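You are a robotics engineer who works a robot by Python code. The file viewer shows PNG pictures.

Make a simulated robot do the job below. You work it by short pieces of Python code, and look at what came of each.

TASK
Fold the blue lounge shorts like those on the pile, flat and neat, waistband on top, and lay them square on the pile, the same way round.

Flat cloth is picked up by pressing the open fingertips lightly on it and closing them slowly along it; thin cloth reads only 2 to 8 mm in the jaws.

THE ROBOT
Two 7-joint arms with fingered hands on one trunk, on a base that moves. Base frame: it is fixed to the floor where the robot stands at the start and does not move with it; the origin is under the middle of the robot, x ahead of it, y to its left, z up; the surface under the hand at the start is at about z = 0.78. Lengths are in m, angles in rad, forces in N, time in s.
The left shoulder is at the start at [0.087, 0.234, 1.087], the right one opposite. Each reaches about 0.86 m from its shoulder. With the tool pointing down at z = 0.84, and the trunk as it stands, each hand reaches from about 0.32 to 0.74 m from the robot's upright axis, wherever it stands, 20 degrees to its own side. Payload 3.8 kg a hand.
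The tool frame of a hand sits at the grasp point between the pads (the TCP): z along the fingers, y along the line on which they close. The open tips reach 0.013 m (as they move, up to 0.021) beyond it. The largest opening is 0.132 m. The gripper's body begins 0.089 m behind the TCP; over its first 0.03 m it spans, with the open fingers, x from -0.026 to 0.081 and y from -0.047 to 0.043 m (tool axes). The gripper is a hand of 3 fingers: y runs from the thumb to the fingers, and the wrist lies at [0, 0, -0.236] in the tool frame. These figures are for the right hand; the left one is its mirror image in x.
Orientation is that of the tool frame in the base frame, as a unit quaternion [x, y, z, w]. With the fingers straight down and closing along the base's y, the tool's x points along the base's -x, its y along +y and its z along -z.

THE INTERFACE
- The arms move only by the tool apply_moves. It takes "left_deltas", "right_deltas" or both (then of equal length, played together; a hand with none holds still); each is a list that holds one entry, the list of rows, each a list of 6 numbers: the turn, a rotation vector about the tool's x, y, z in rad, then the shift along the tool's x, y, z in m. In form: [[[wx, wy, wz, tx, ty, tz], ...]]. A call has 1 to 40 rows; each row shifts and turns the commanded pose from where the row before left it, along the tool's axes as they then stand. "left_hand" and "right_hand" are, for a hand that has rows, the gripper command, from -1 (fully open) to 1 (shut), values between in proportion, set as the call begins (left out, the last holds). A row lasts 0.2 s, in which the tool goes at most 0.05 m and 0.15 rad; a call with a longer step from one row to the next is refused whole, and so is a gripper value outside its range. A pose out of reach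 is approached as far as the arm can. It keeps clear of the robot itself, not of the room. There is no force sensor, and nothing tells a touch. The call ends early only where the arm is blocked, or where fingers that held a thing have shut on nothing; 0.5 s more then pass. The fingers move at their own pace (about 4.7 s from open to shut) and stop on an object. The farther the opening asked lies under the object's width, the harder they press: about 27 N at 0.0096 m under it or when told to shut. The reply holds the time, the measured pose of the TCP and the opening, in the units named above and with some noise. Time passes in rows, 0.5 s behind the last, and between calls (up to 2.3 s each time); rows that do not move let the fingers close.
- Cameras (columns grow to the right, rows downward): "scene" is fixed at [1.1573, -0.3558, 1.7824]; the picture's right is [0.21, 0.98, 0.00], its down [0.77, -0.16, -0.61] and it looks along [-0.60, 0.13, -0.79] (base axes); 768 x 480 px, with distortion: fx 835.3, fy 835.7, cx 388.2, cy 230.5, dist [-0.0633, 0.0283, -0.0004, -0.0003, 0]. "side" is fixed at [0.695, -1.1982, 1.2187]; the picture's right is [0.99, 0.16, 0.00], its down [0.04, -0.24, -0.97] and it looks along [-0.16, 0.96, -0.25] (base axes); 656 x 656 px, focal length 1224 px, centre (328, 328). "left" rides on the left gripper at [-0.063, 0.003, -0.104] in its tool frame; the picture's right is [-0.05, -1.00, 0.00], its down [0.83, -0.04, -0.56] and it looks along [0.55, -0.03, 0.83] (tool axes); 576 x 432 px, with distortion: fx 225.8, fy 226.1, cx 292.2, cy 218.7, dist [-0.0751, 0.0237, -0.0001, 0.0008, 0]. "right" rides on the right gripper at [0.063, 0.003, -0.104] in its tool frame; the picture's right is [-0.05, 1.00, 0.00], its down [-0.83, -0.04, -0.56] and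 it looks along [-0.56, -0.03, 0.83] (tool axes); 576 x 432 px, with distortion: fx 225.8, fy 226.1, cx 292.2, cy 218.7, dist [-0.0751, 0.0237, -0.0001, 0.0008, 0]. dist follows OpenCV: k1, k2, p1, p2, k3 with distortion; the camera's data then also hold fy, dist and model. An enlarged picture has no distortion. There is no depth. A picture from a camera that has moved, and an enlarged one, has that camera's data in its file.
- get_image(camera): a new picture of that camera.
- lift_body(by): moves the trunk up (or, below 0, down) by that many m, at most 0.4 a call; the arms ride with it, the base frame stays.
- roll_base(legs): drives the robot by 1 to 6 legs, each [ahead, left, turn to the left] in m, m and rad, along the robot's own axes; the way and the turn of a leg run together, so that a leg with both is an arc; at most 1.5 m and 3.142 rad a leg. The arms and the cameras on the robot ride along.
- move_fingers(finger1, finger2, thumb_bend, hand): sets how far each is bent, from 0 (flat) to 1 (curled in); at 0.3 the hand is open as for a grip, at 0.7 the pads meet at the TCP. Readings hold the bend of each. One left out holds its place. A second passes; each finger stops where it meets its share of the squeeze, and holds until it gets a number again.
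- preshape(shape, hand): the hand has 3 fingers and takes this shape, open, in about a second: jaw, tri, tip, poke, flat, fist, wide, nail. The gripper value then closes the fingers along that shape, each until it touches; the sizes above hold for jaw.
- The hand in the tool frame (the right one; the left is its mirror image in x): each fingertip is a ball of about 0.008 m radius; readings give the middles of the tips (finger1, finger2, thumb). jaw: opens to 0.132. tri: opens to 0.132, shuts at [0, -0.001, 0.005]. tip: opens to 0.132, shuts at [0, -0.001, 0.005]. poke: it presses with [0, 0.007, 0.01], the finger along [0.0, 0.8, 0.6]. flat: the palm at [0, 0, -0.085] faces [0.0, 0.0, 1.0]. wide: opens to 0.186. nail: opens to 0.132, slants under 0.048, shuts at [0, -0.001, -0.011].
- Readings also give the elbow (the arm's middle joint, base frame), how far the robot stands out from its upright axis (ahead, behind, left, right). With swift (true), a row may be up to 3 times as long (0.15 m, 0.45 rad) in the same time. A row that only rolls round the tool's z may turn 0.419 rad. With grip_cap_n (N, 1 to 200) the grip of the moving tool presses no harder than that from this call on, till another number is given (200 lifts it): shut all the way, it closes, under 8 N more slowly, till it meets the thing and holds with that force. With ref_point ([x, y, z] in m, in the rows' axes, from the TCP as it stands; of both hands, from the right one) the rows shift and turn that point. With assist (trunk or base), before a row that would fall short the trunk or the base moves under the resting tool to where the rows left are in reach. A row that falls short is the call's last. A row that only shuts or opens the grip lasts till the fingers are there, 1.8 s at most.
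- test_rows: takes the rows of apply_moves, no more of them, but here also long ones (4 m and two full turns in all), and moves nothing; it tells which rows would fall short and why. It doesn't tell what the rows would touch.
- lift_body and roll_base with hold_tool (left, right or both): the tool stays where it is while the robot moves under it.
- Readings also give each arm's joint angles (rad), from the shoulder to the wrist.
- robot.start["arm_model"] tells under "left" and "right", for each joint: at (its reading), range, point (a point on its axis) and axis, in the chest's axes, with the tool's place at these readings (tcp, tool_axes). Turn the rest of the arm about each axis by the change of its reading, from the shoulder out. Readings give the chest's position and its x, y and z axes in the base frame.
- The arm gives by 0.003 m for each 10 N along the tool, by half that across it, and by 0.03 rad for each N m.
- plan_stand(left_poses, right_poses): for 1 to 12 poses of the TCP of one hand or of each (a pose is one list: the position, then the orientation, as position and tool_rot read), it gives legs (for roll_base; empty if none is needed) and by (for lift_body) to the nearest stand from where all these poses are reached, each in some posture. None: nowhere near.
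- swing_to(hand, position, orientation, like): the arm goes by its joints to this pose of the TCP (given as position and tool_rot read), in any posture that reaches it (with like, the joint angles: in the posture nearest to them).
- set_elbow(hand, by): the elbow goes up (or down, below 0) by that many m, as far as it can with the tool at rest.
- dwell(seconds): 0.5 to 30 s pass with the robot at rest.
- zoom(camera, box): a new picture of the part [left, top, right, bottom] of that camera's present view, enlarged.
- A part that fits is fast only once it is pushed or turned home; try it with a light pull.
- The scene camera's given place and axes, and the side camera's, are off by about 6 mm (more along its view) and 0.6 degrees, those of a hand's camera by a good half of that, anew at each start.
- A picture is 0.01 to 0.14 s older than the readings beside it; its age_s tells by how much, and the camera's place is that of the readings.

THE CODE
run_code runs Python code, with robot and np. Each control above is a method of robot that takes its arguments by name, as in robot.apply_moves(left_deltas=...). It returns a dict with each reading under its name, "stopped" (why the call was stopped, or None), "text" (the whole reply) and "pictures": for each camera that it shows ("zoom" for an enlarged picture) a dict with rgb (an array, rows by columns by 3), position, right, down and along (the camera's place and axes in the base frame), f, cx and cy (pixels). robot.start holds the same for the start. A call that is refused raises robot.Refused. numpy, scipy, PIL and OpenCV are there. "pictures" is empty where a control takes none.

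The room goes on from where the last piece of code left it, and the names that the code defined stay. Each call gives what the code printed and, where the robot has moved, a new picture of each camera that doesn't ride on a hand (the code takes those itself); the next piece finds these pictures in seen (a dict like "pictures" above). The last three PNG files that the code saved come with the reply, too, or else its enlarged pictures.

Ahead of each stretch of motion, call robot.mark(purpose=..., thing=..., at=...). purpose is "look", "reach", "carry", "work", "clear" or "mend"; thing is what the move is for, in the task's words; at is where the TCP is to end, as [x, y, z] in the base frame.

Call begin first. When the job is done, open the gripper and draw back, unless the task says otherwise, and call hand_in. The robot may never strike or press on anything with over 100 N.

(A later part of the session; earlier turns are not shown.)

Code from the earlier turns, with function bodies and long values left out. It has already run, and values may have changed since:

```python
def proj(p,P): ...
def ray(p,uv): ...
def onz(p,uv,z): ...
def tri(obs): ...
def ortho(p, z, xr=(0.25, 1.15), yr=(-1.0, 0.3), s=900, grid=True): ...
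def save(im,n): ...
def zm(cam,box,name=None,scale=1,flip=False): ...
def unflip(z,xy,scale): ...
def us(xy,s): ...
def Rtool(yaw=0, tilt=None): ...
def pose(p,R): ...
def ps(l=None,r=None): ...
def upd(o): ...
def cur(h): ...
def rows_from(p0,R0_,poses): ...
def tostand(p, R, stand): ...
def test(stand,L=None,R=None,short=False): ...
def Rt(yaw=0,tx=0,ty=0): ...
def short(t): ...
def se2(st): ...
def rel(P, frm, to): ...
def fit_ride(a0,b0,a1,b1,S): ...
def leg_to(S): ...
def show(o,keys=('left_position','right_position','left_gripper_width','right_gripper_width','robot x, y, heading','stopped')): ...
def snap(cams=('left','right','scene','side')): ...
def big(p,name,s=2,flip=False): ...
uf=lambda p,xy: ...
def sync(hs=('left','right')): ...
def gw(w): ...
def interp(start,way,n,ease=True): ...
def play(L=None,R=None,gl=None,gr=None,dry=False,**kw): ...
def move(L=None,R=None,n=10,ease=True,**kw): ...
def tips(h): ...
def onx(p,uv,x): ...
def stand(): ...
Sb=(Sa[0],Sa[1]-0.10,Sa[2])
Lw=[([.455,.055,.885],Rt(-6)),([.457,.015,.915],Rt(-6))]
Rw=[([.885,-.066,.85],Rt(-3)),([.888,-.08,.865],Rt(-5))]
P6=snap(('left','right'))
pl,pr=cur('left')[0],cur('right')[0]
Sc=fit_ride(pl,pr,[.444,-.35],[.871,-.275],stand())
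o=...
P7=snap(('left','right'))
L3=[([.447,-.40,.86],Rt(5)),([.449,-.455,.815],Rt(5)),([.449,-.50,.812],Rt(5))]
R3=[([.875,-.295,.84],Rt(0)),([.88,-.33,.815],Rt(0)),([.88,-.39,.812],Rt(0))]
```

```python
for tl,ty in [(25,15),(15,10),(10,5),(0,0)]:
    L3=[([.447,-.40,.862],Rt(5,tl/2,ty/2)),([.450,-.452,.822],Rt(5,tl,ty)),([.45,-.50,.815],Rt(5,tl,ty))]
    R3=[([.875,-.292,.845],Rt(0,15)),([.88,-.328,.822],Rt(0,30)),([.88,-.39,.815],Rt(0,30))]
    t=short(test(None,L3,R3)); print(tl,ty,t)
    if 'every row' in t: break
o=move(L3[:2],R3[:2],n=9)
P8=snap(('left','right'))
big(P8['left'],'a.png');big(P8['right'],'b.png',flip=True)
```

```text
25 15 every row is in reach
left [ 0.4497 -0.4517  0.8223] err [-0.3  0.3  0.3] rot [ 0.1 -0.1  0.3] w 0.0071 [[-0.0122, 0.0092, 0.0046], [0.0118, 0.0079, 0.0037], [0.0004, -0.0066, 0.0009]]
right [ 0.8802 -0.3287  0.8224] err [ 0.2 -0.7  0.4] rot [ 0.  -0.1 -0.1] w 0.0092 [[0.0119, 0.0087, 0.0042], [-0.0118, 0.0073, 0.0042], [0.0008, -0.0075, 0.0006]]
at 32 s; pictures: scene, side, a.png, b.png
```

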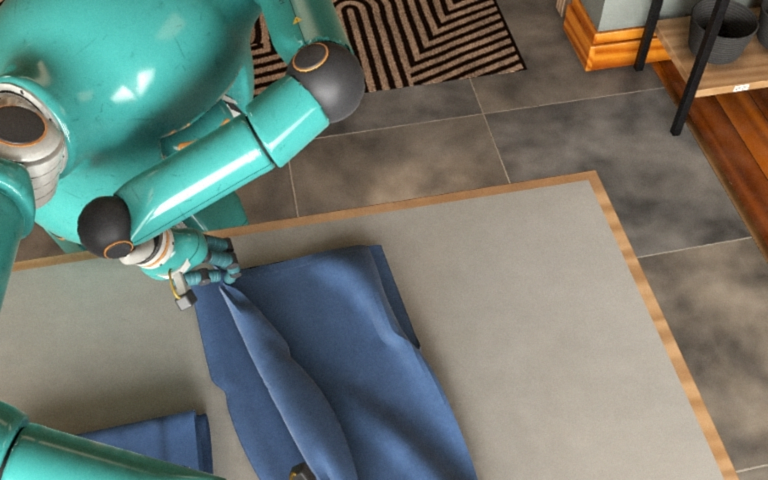

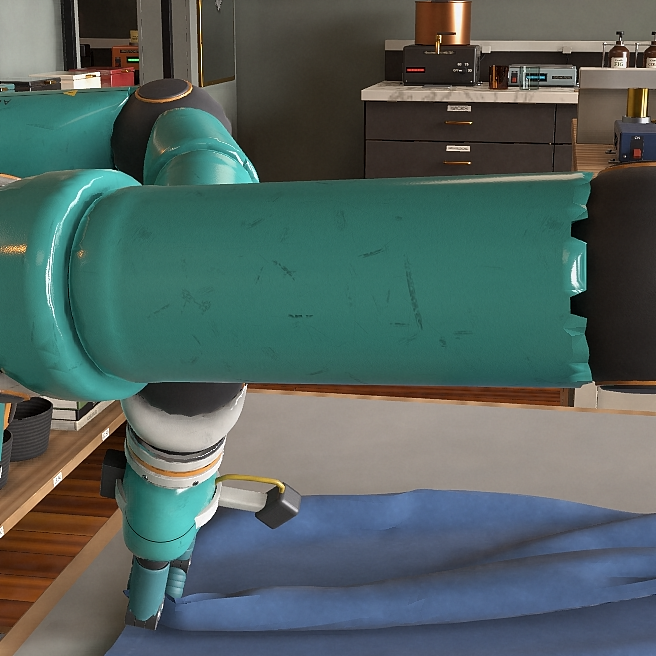

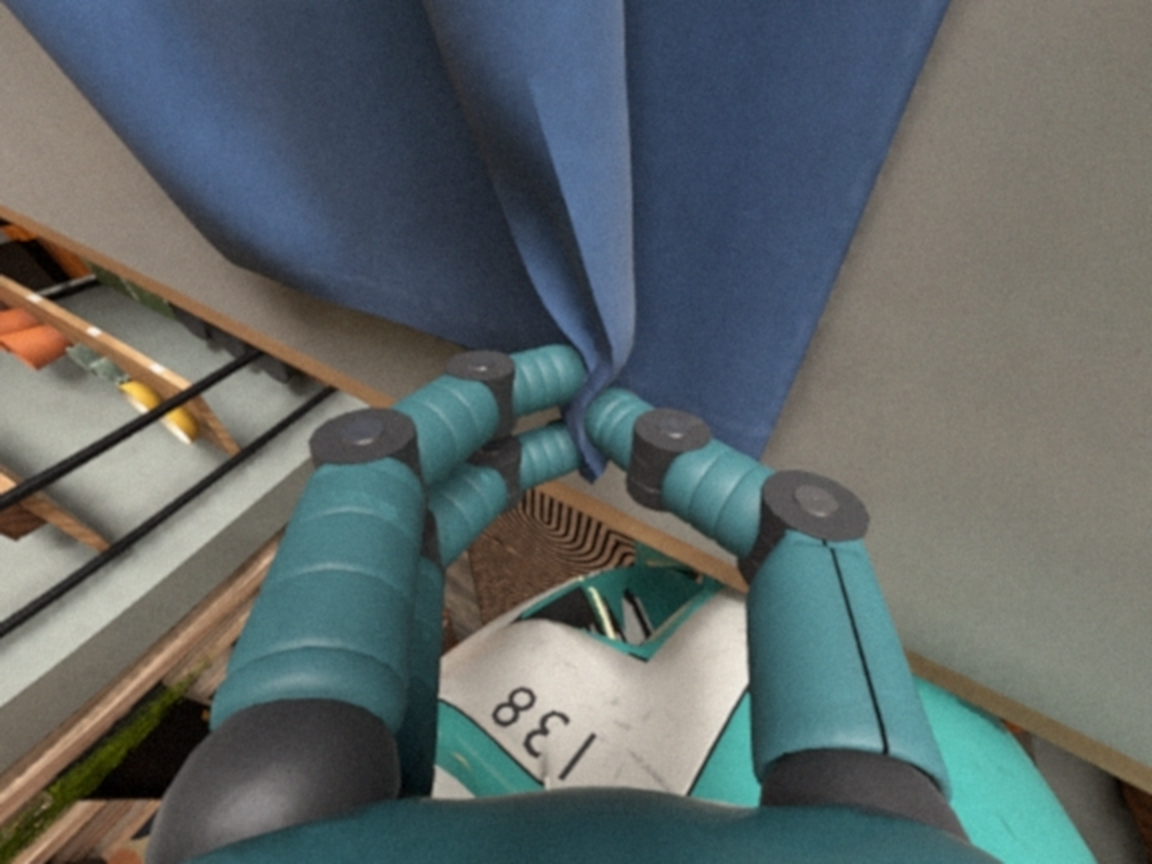

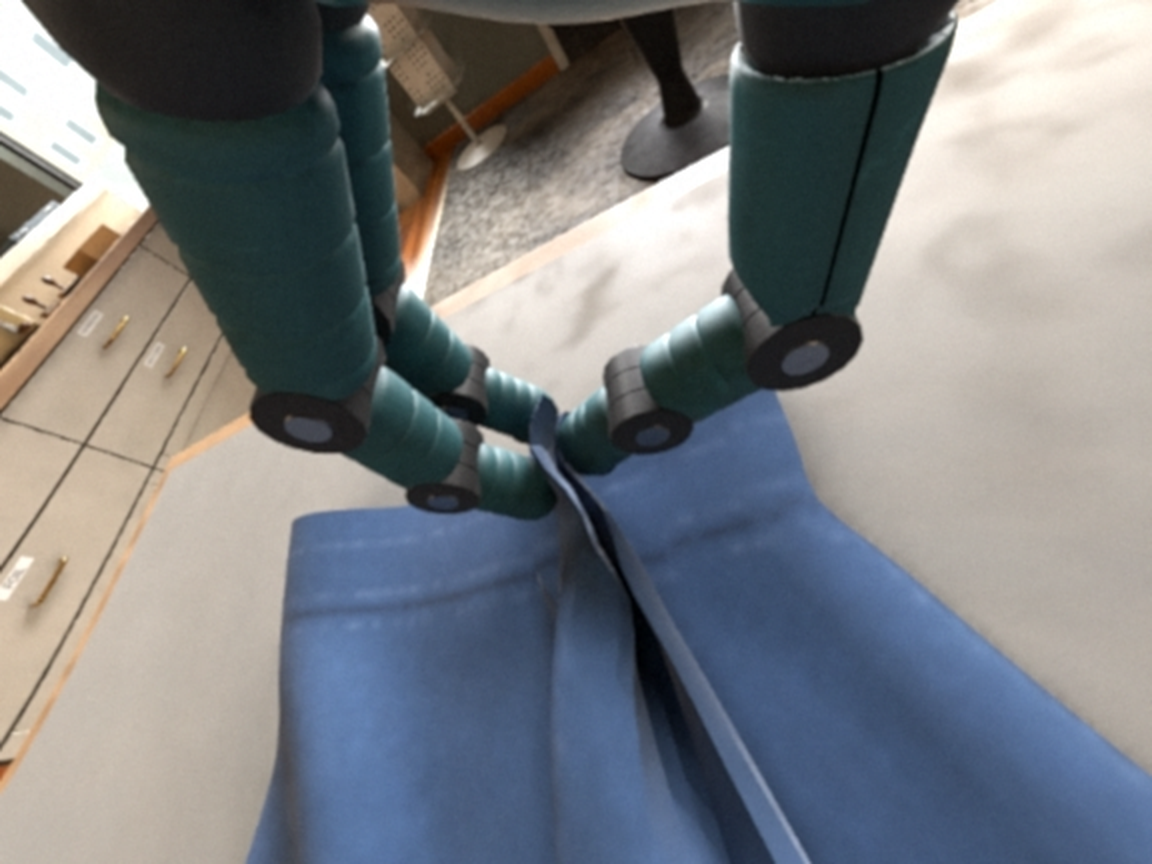

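```python
save(ortho(seen['scene'],0.795,xr=(0.35,0.95),yr=(-0.6,-0.05),s=1500),'a.png')
zb=zm('scene',[170,230,490,480],'b.png',1.4)
zc=zm('side',[100,440,656,656],'c.png',1.8)
```

```text
at 32 s; pictures: a.png, b.png, c.png
```

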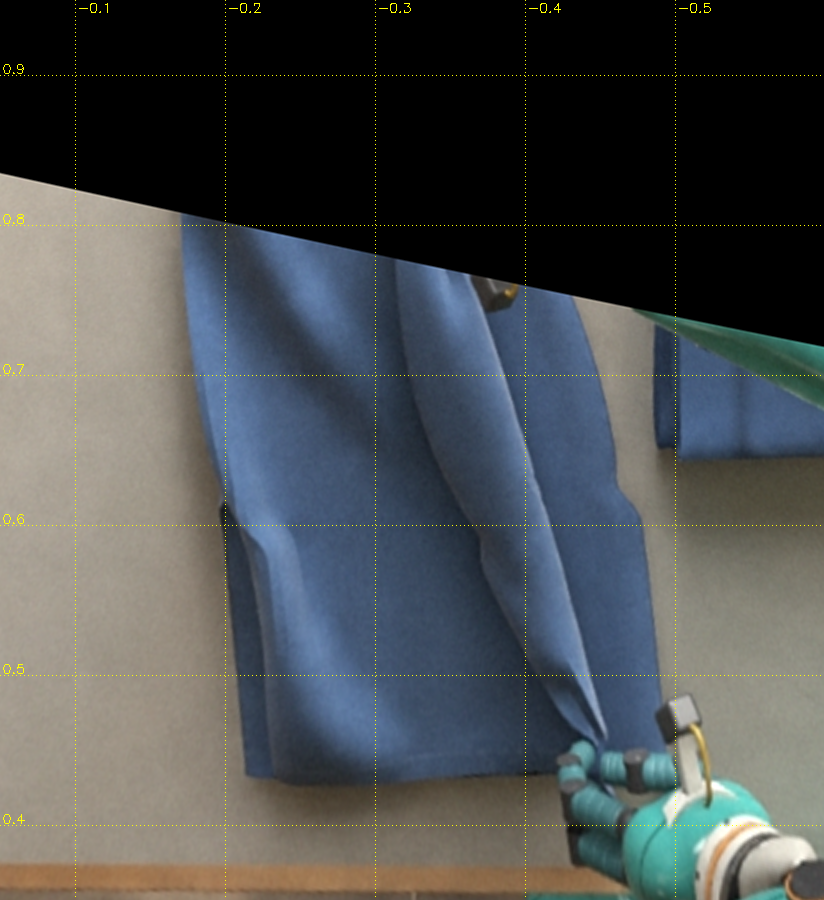

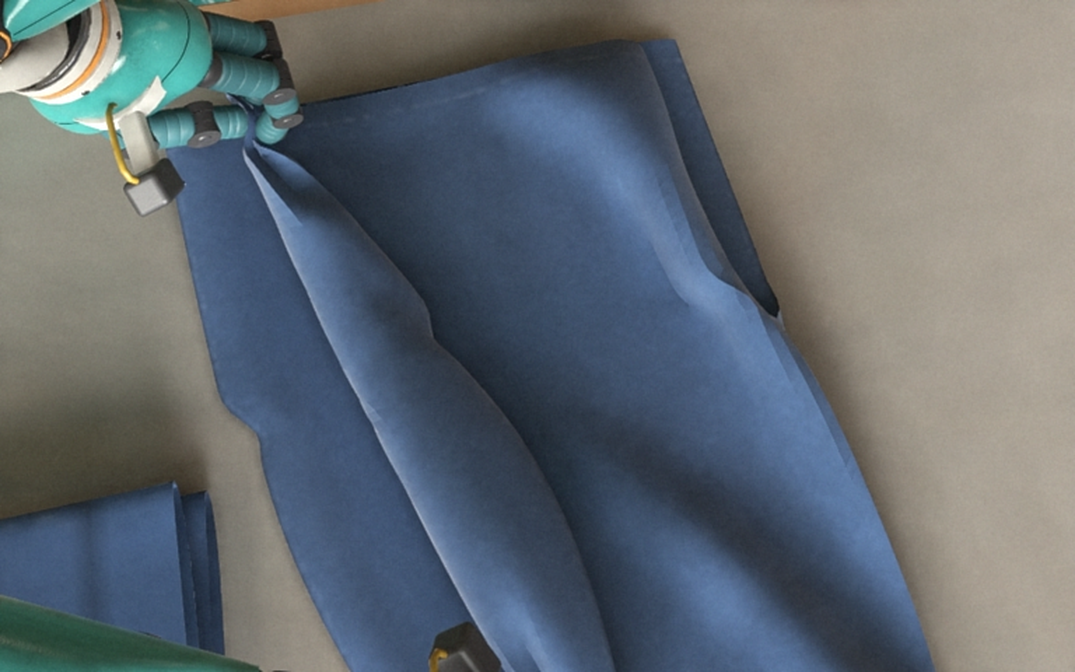

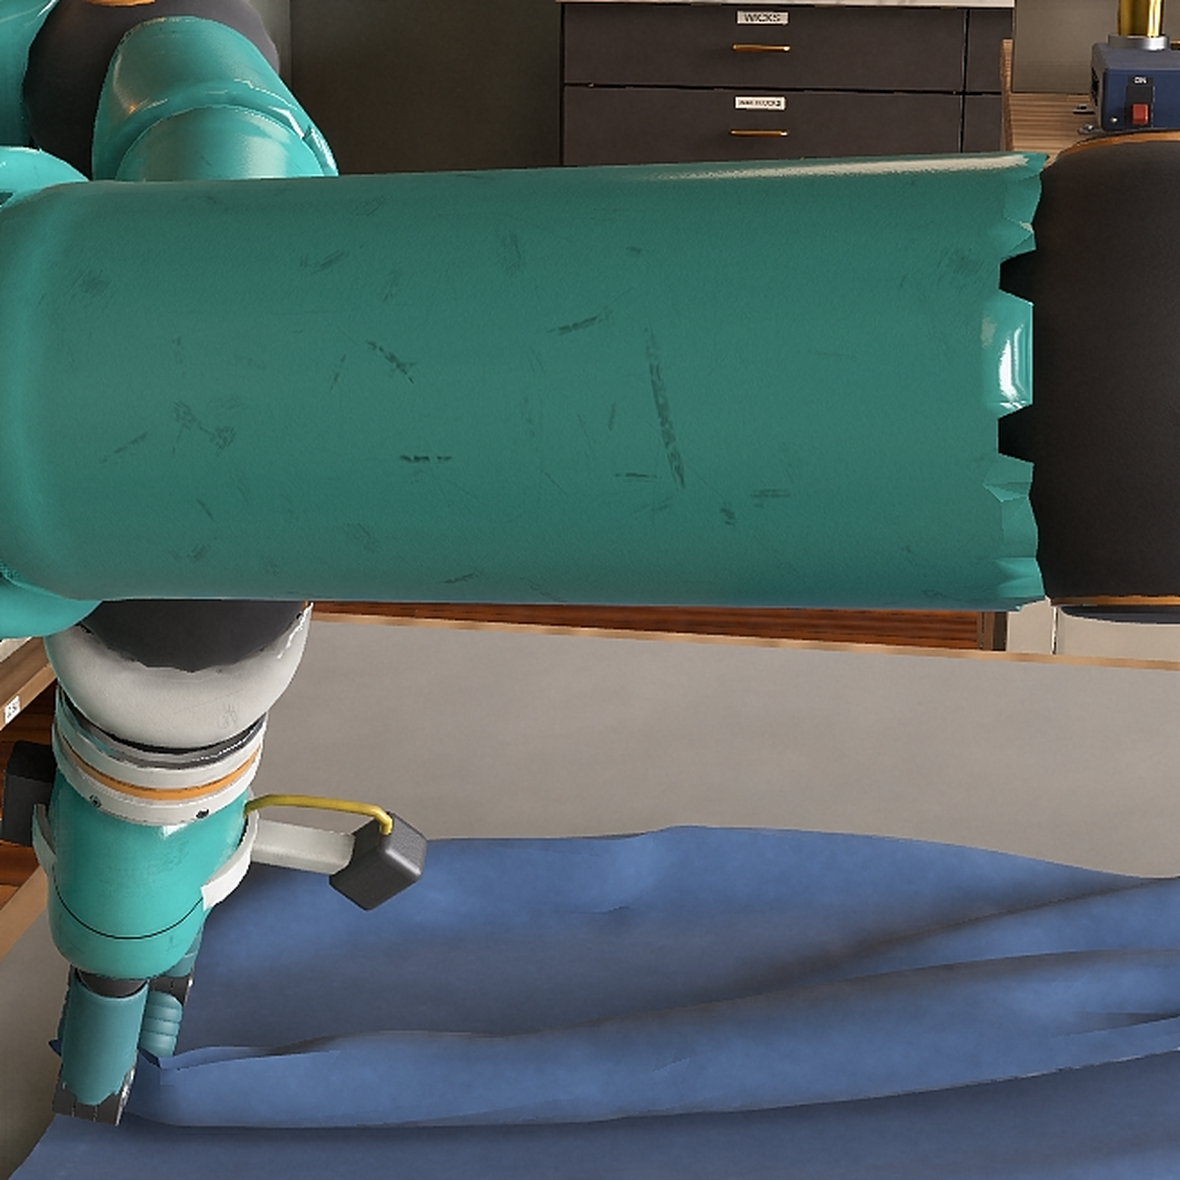

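```python
def byF(F,Q,w):
    # TCP for which the middle of the two fingertips is at F
    return (np.array(F)-Q.apply([0,w/2+0.008,0.005]),Q)
def byT(T,Q,w):
    return (np.array(T)-Q.apply([0,-w/2-0.009,0.004]),Q)
A_L=byF([.452,-.434,.812],Rt(5,20,8),0.0); A_R=byF([.881,-.316,.812],Rt(0,22),0.0)
B_L=byF([.452,-.440,.809],Rt(5,-2,0),0.04); B_R=byF([.881,-.322,.809],Rt(0,-2),0.04)
if move([A_L,B_L],[A_R,B_R],n=10,dry=True):
    o=move([A_L],[A_R],n=3)
    o=move([B_L],[B_R],n=7,ease=False,gl=gw(0.04),gr=gw(0.04))
    P9=snap(('left','right'))
    big(P9['left'],'a.png');big(P9['right'],'b.png',flip=True)
    zb=zm('scene',[170,230,490,480],'c.png',1.4)
```

```text
every row is in reach
left [ 0.4534 -0.4437  0.814 ] err [ 0.2196 -0.5226  0.1611] rot [-0.   0.2  0.1] w 0.0071 [[-0.0122, 0.0092, 0.0046], [0.0118, 0.0079, 0.0037], [0.0004, -0.0066, 0.0009]]
right [ 0.8808 -0.3254  0.8143] err [-0.2    -0.1095  0.6609] rot [-0.1 -0.1 -0. ] w 0.0092 [[0.0119, 0.0087, 0.0042], [-0.0118, 0.0073, 0.0042], [0.0008, -0.0075, 0.0006]]
left [ 0.4543 -0.468   0.8147] err [-0.1404 -0.298  -0.2704] rot [0.2 0.  0. ] w 0.0405 [[-0.0127, 0.0281, 0.0049], [0.0118, 0.0284, 0.0049], [0.0008, -0.0289, 0.0042]]
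right [ 0.8806 -0.3501  0.815 ] err [-0.4    -0.2916  0.0259] rot [-0.1 -0.1  0. ] w 0.0405 [[0.0119, 0.0283, 0.0051], [-0.0124, 0.0278, 0.0048], [0.0003, -0.0287, 0.004]]
at 35 s; pictures: scene, side, a.png, b.png, c.png
```

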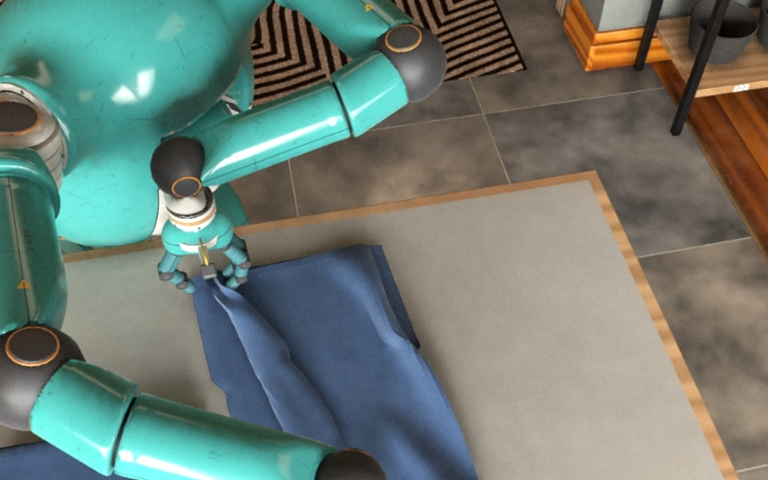

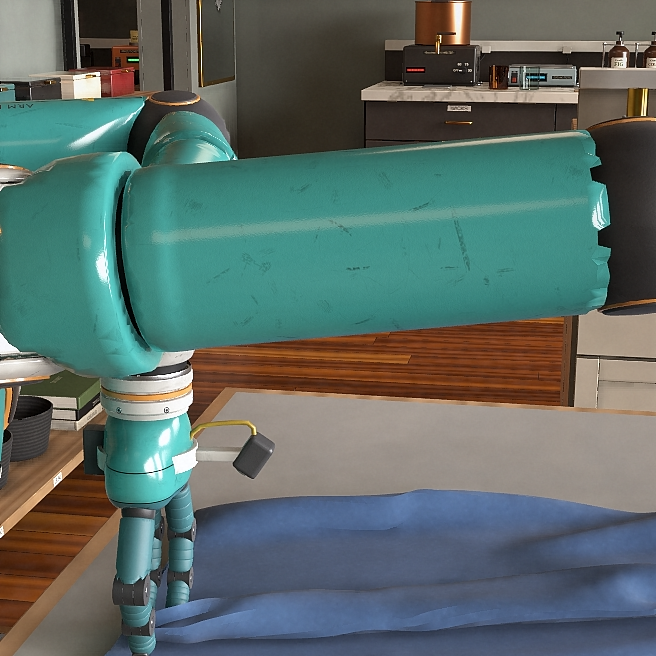

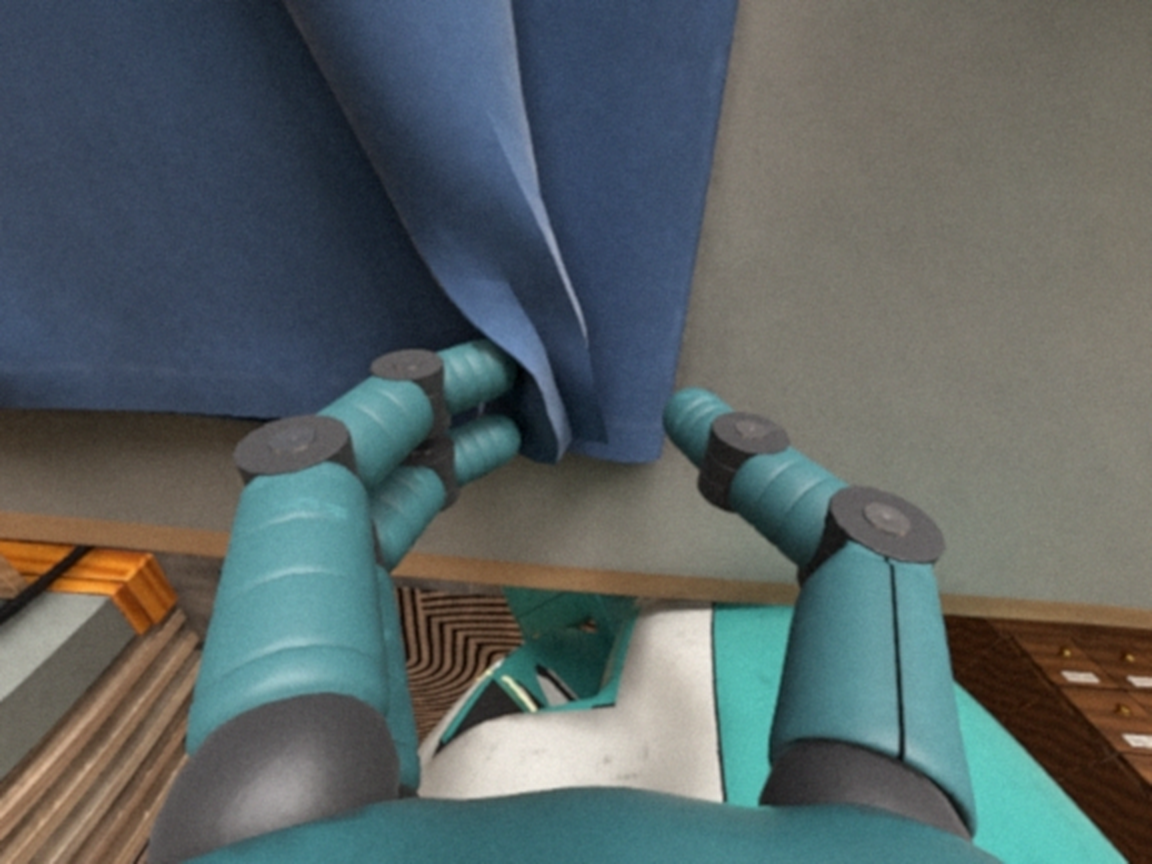

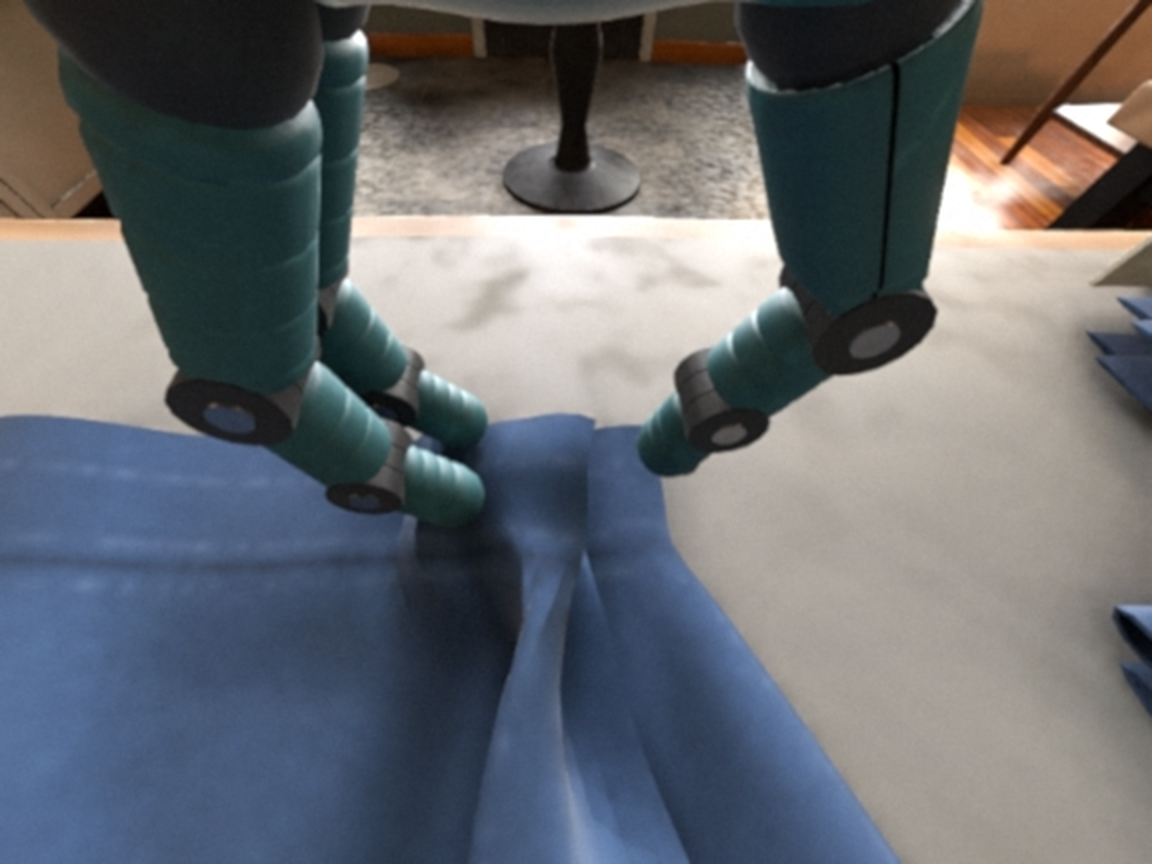

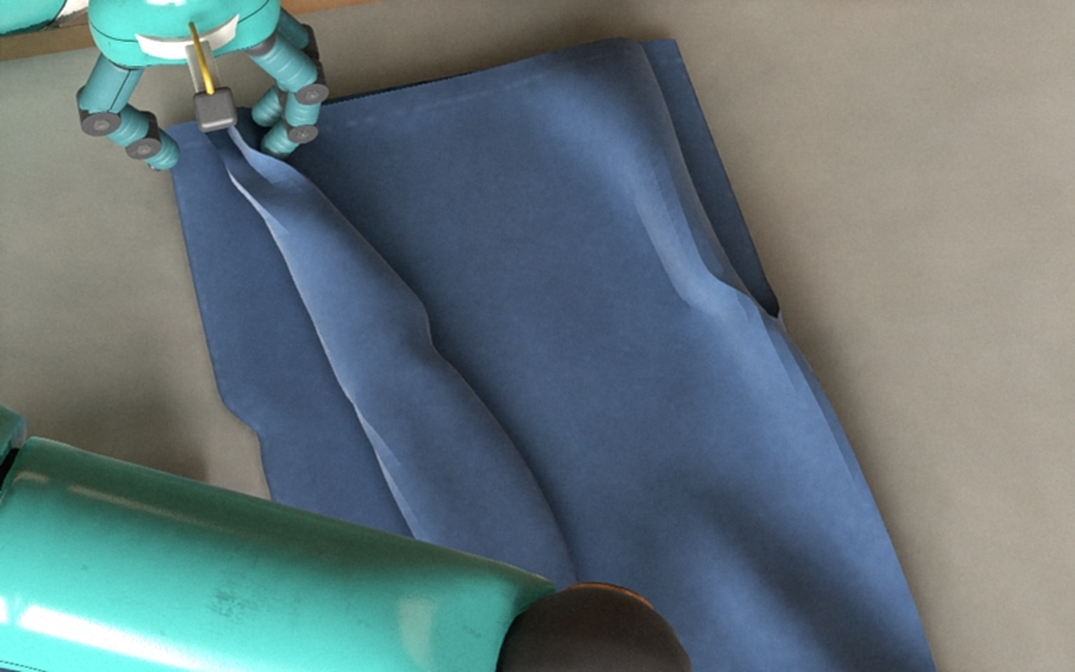

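```python
robot.mark(purpose='work',thing='smooth the turned-back side seam outward',at=[0.55,-0.49,0.815])
Lw=[byF([.462,-.462,.807],Rt(5,-2),.04),byF([.50,-.468,.807],Rt(8,-2),.04),byF([.555,-.458,.807],Rt(10,-2),.04)]
Rw=[byF([.868,-.348,.807],Rt(3,-2),.04),byF([.83,-.37,.807],Rt(8,-2),.04),byF([.785,-.395,.807],Rt(12,-2),.04)]
if move(Lw,Rw,n=10,dry=True):
    o=move(Lw,Rw,n=10)
    P10=snap(('left','right'))
    big(P10['left'],'a.png');big(P10['right'],'b.png',flip=True)
    zb=zm('scene',[170,230,490,480],'c.png',1.4)
```

```text
every row is in reach
left [ 0.5598 -0.4849  0.8128] err [-0.0621  0.4833 -0.1593] rot [ 0.2  0.1 -0.2] w 0.0405 [[-0.0127, 0.0281, 0.0049], [0.0118, 0.0284, 0.0049], [0.0008, -0.0289, 0.0042]]
right [ 0.7911 -0.4229  0.8137] err [ 0.2785 -0.703   0.7472] rot [ 0.1 -0.4 -0.3] w 0.0405 [[0.0119, 0.0283, 0.0051], [-0.0124, 0.0278, 0.0048], [0.0003, -0.0287, 0.004]]
at 38 s; pictures: scene, side, a.png, b.png, c.png
```

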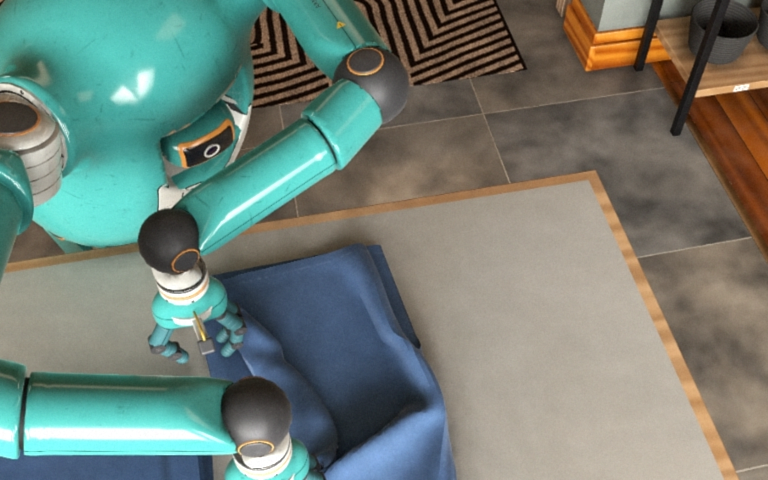

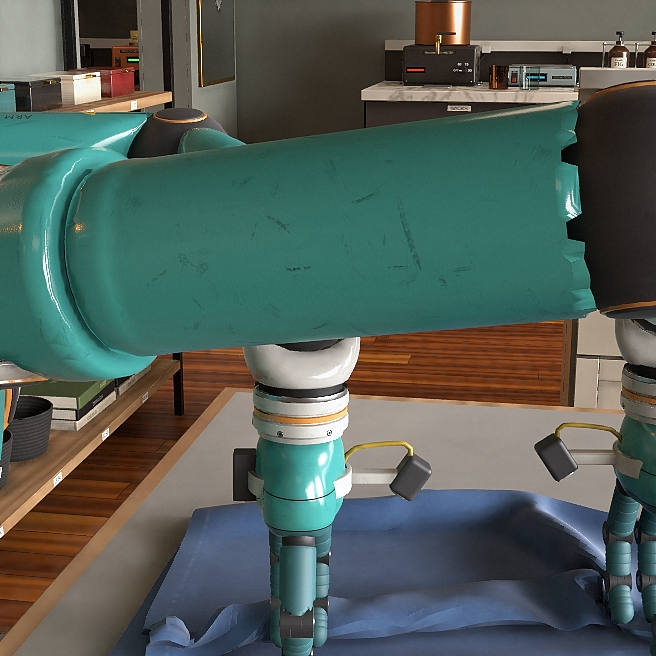

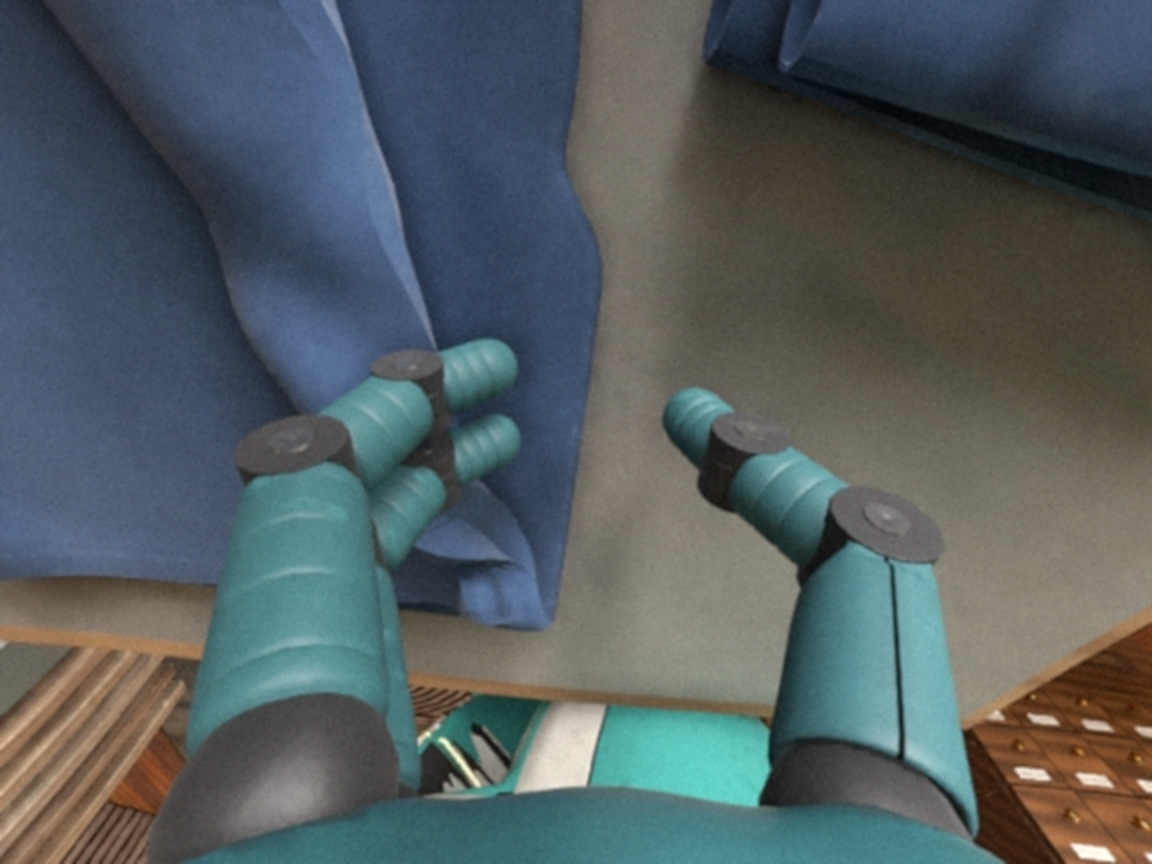

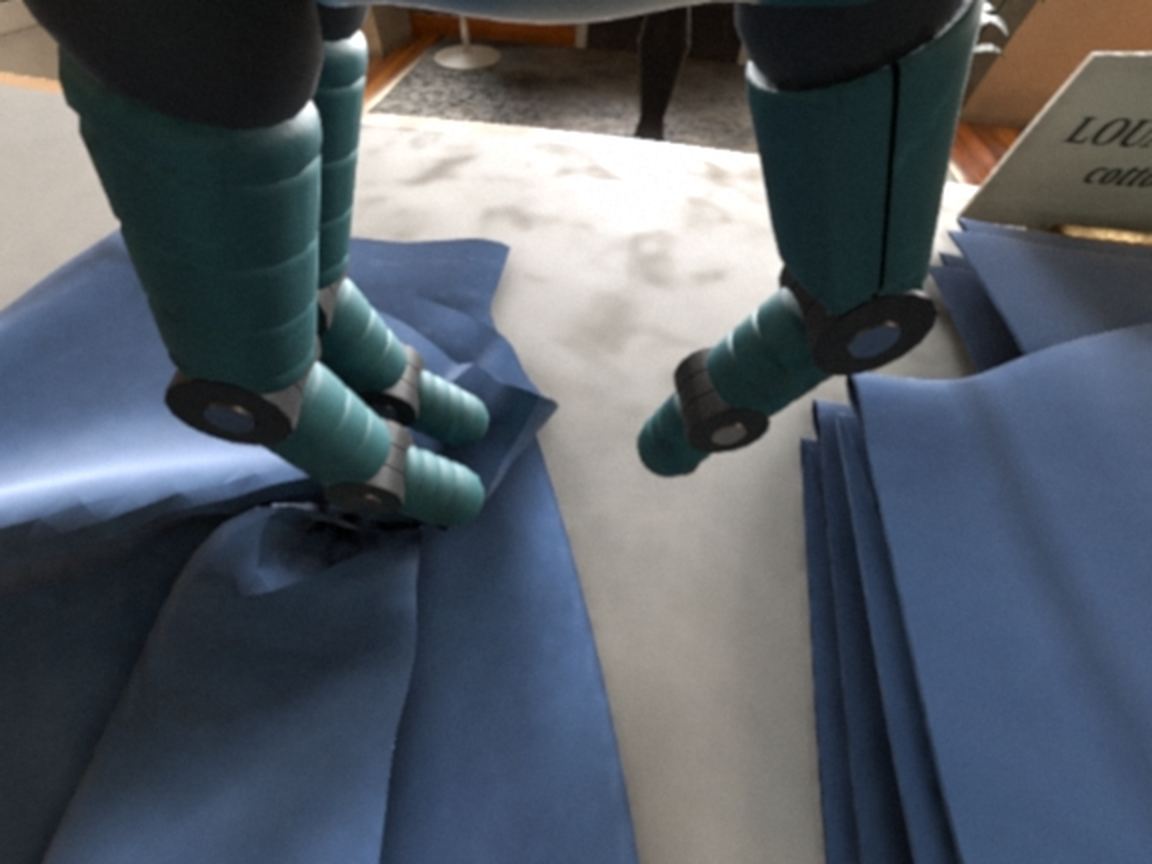

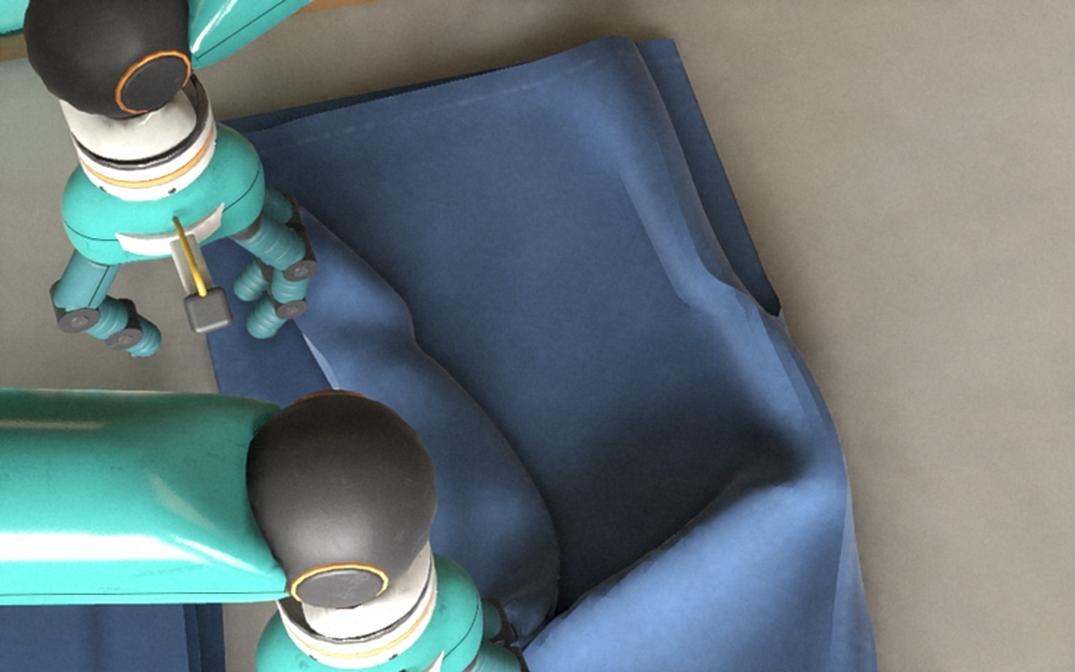

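```python
za=zm('right',[270,110,480,330],'a.png',1.8,True)
save(ortho(P10['right'],0.795,xr=(0.6,1.05),yr=(-0.65,-0.1),s=1600),'b.png')
zc=zm('side',[400,440,656,656],'c.png',1.6)
print(tips('right'))
```

```text
[[ 0.7737 -0.3978  0.8076]
 [ 0.7976 -0.3933  0.808 ]
 [ 0.7967 -0.4512  0.8107]]
at 38 s; pictures: a.png, b.png, c.png
```

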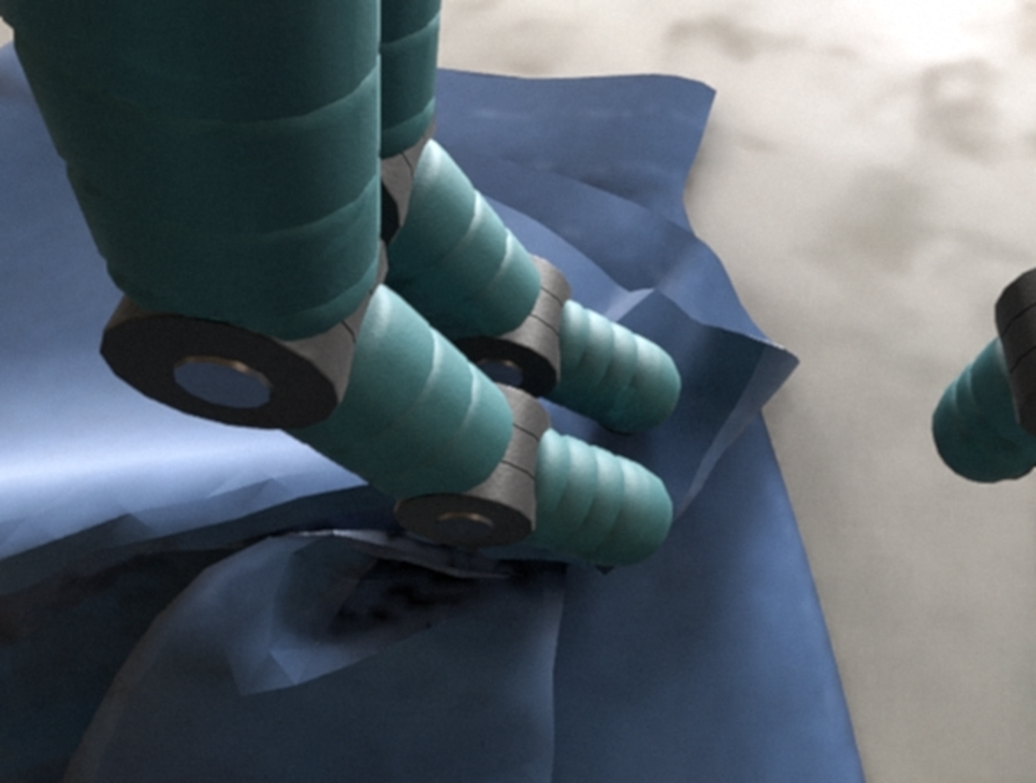

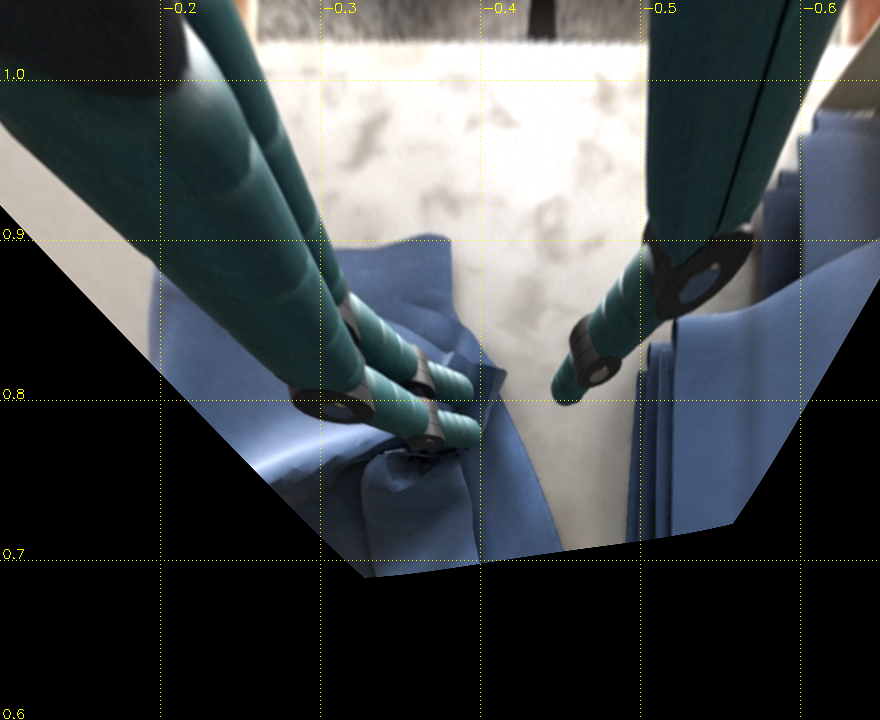

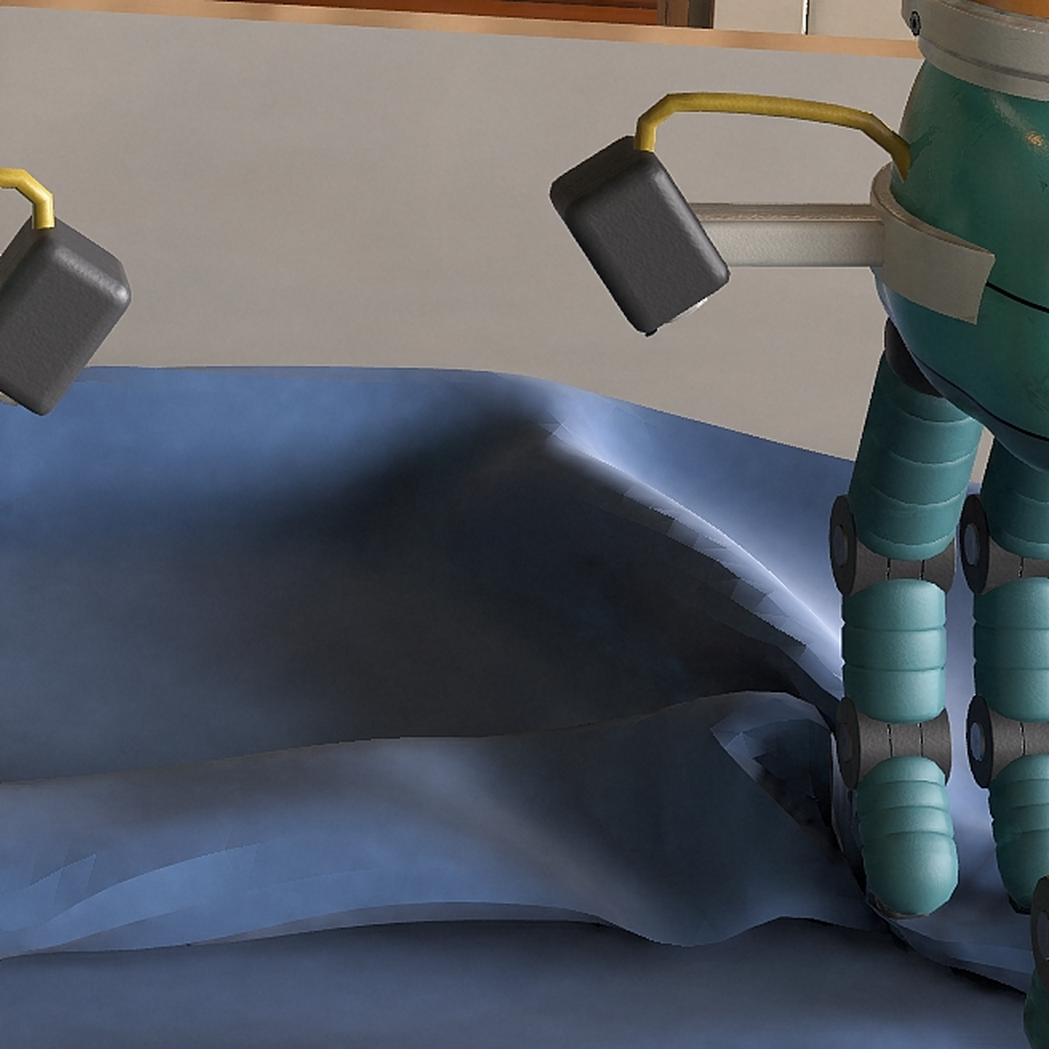

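```python
robot.mark(purpose='mend',thing='slide the upper waistband corner back into place',at=[0.873,-0.39,0.807])
Qm=Rt(12,-4,8)
o=move([byF([.565,-.445,.84],Rt(10,-2),.04)],[byF([.786,-.395,.802],Qm,.04)],n=3)
print(tips('right'))
Qm2=Rt(2,-4,8)
o=move([byF([.58,-.40,.87],Rt(12,-2),.04)],[byF([.83,-.381,.801],Rt(7,-4,8),.04)],n=5)
print(tips('right'))
P11=snap(('left','right'))
big(P11['right'],'b.png',flip=True)
zb=zm('scene',[170,230,490,480],'c.png',1.4)
```

```text
left [ 0.5701 -0.4724  0.8458] err [ 0.2379 -0.0167 -0.1593] rot [0.  0.1 0.2] w 0.0405 [[-0.0127, 0.0281, 0.0049], [0.0118, 0.0284, 0.0049], [0.0008, -0.0289, 0.0042]]
right [ 0.792  -0.422   0.8087] err [-0.5934  0.0022  0.666 ] rot [ 0.2 -0.2 -0. ] w 0.0405 [[0.0119, 0.0283, 0.0051], [-0.0124, 0.0278, 0.0048], [0.0003, -0.0287, 0.004]]
[[ 0.7738 -0.3971  0.8044]
 [ 0.7975 -0.3926  0.8011]
 [ 0.7972 -0.4504  0.8058]]
left [ 0.586  -0.4275  0.8763] err [ 0.1785 -0.303   0.3472] rot [-0.1  0.  -0.1] w 0.0405 [[-0.0127, 0.0281, 0.0049], [0.0118, 0.0284, 0.0049], [0.0008, -0.0289, 0.0042]]
right [ 0.8341 -0.4091  0.8084] err [-0.1096 -0.7073  1.003 ] rot [0.1 0.  0. ] w 0.0405 [[0.0119, 0.0283, 0.0051], [-0.0124, 0.0278, 0.0048], [0.0003, -0.0287, 0.004]]
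[[ 0.8181 -0.3828  0.8037]
 [ 0.8421 -0.3804  0.8004]
 [ 0.8369 -0.4378  0.806 ]]
at 40 s; pictures: scene, side, b.png, c.png
```

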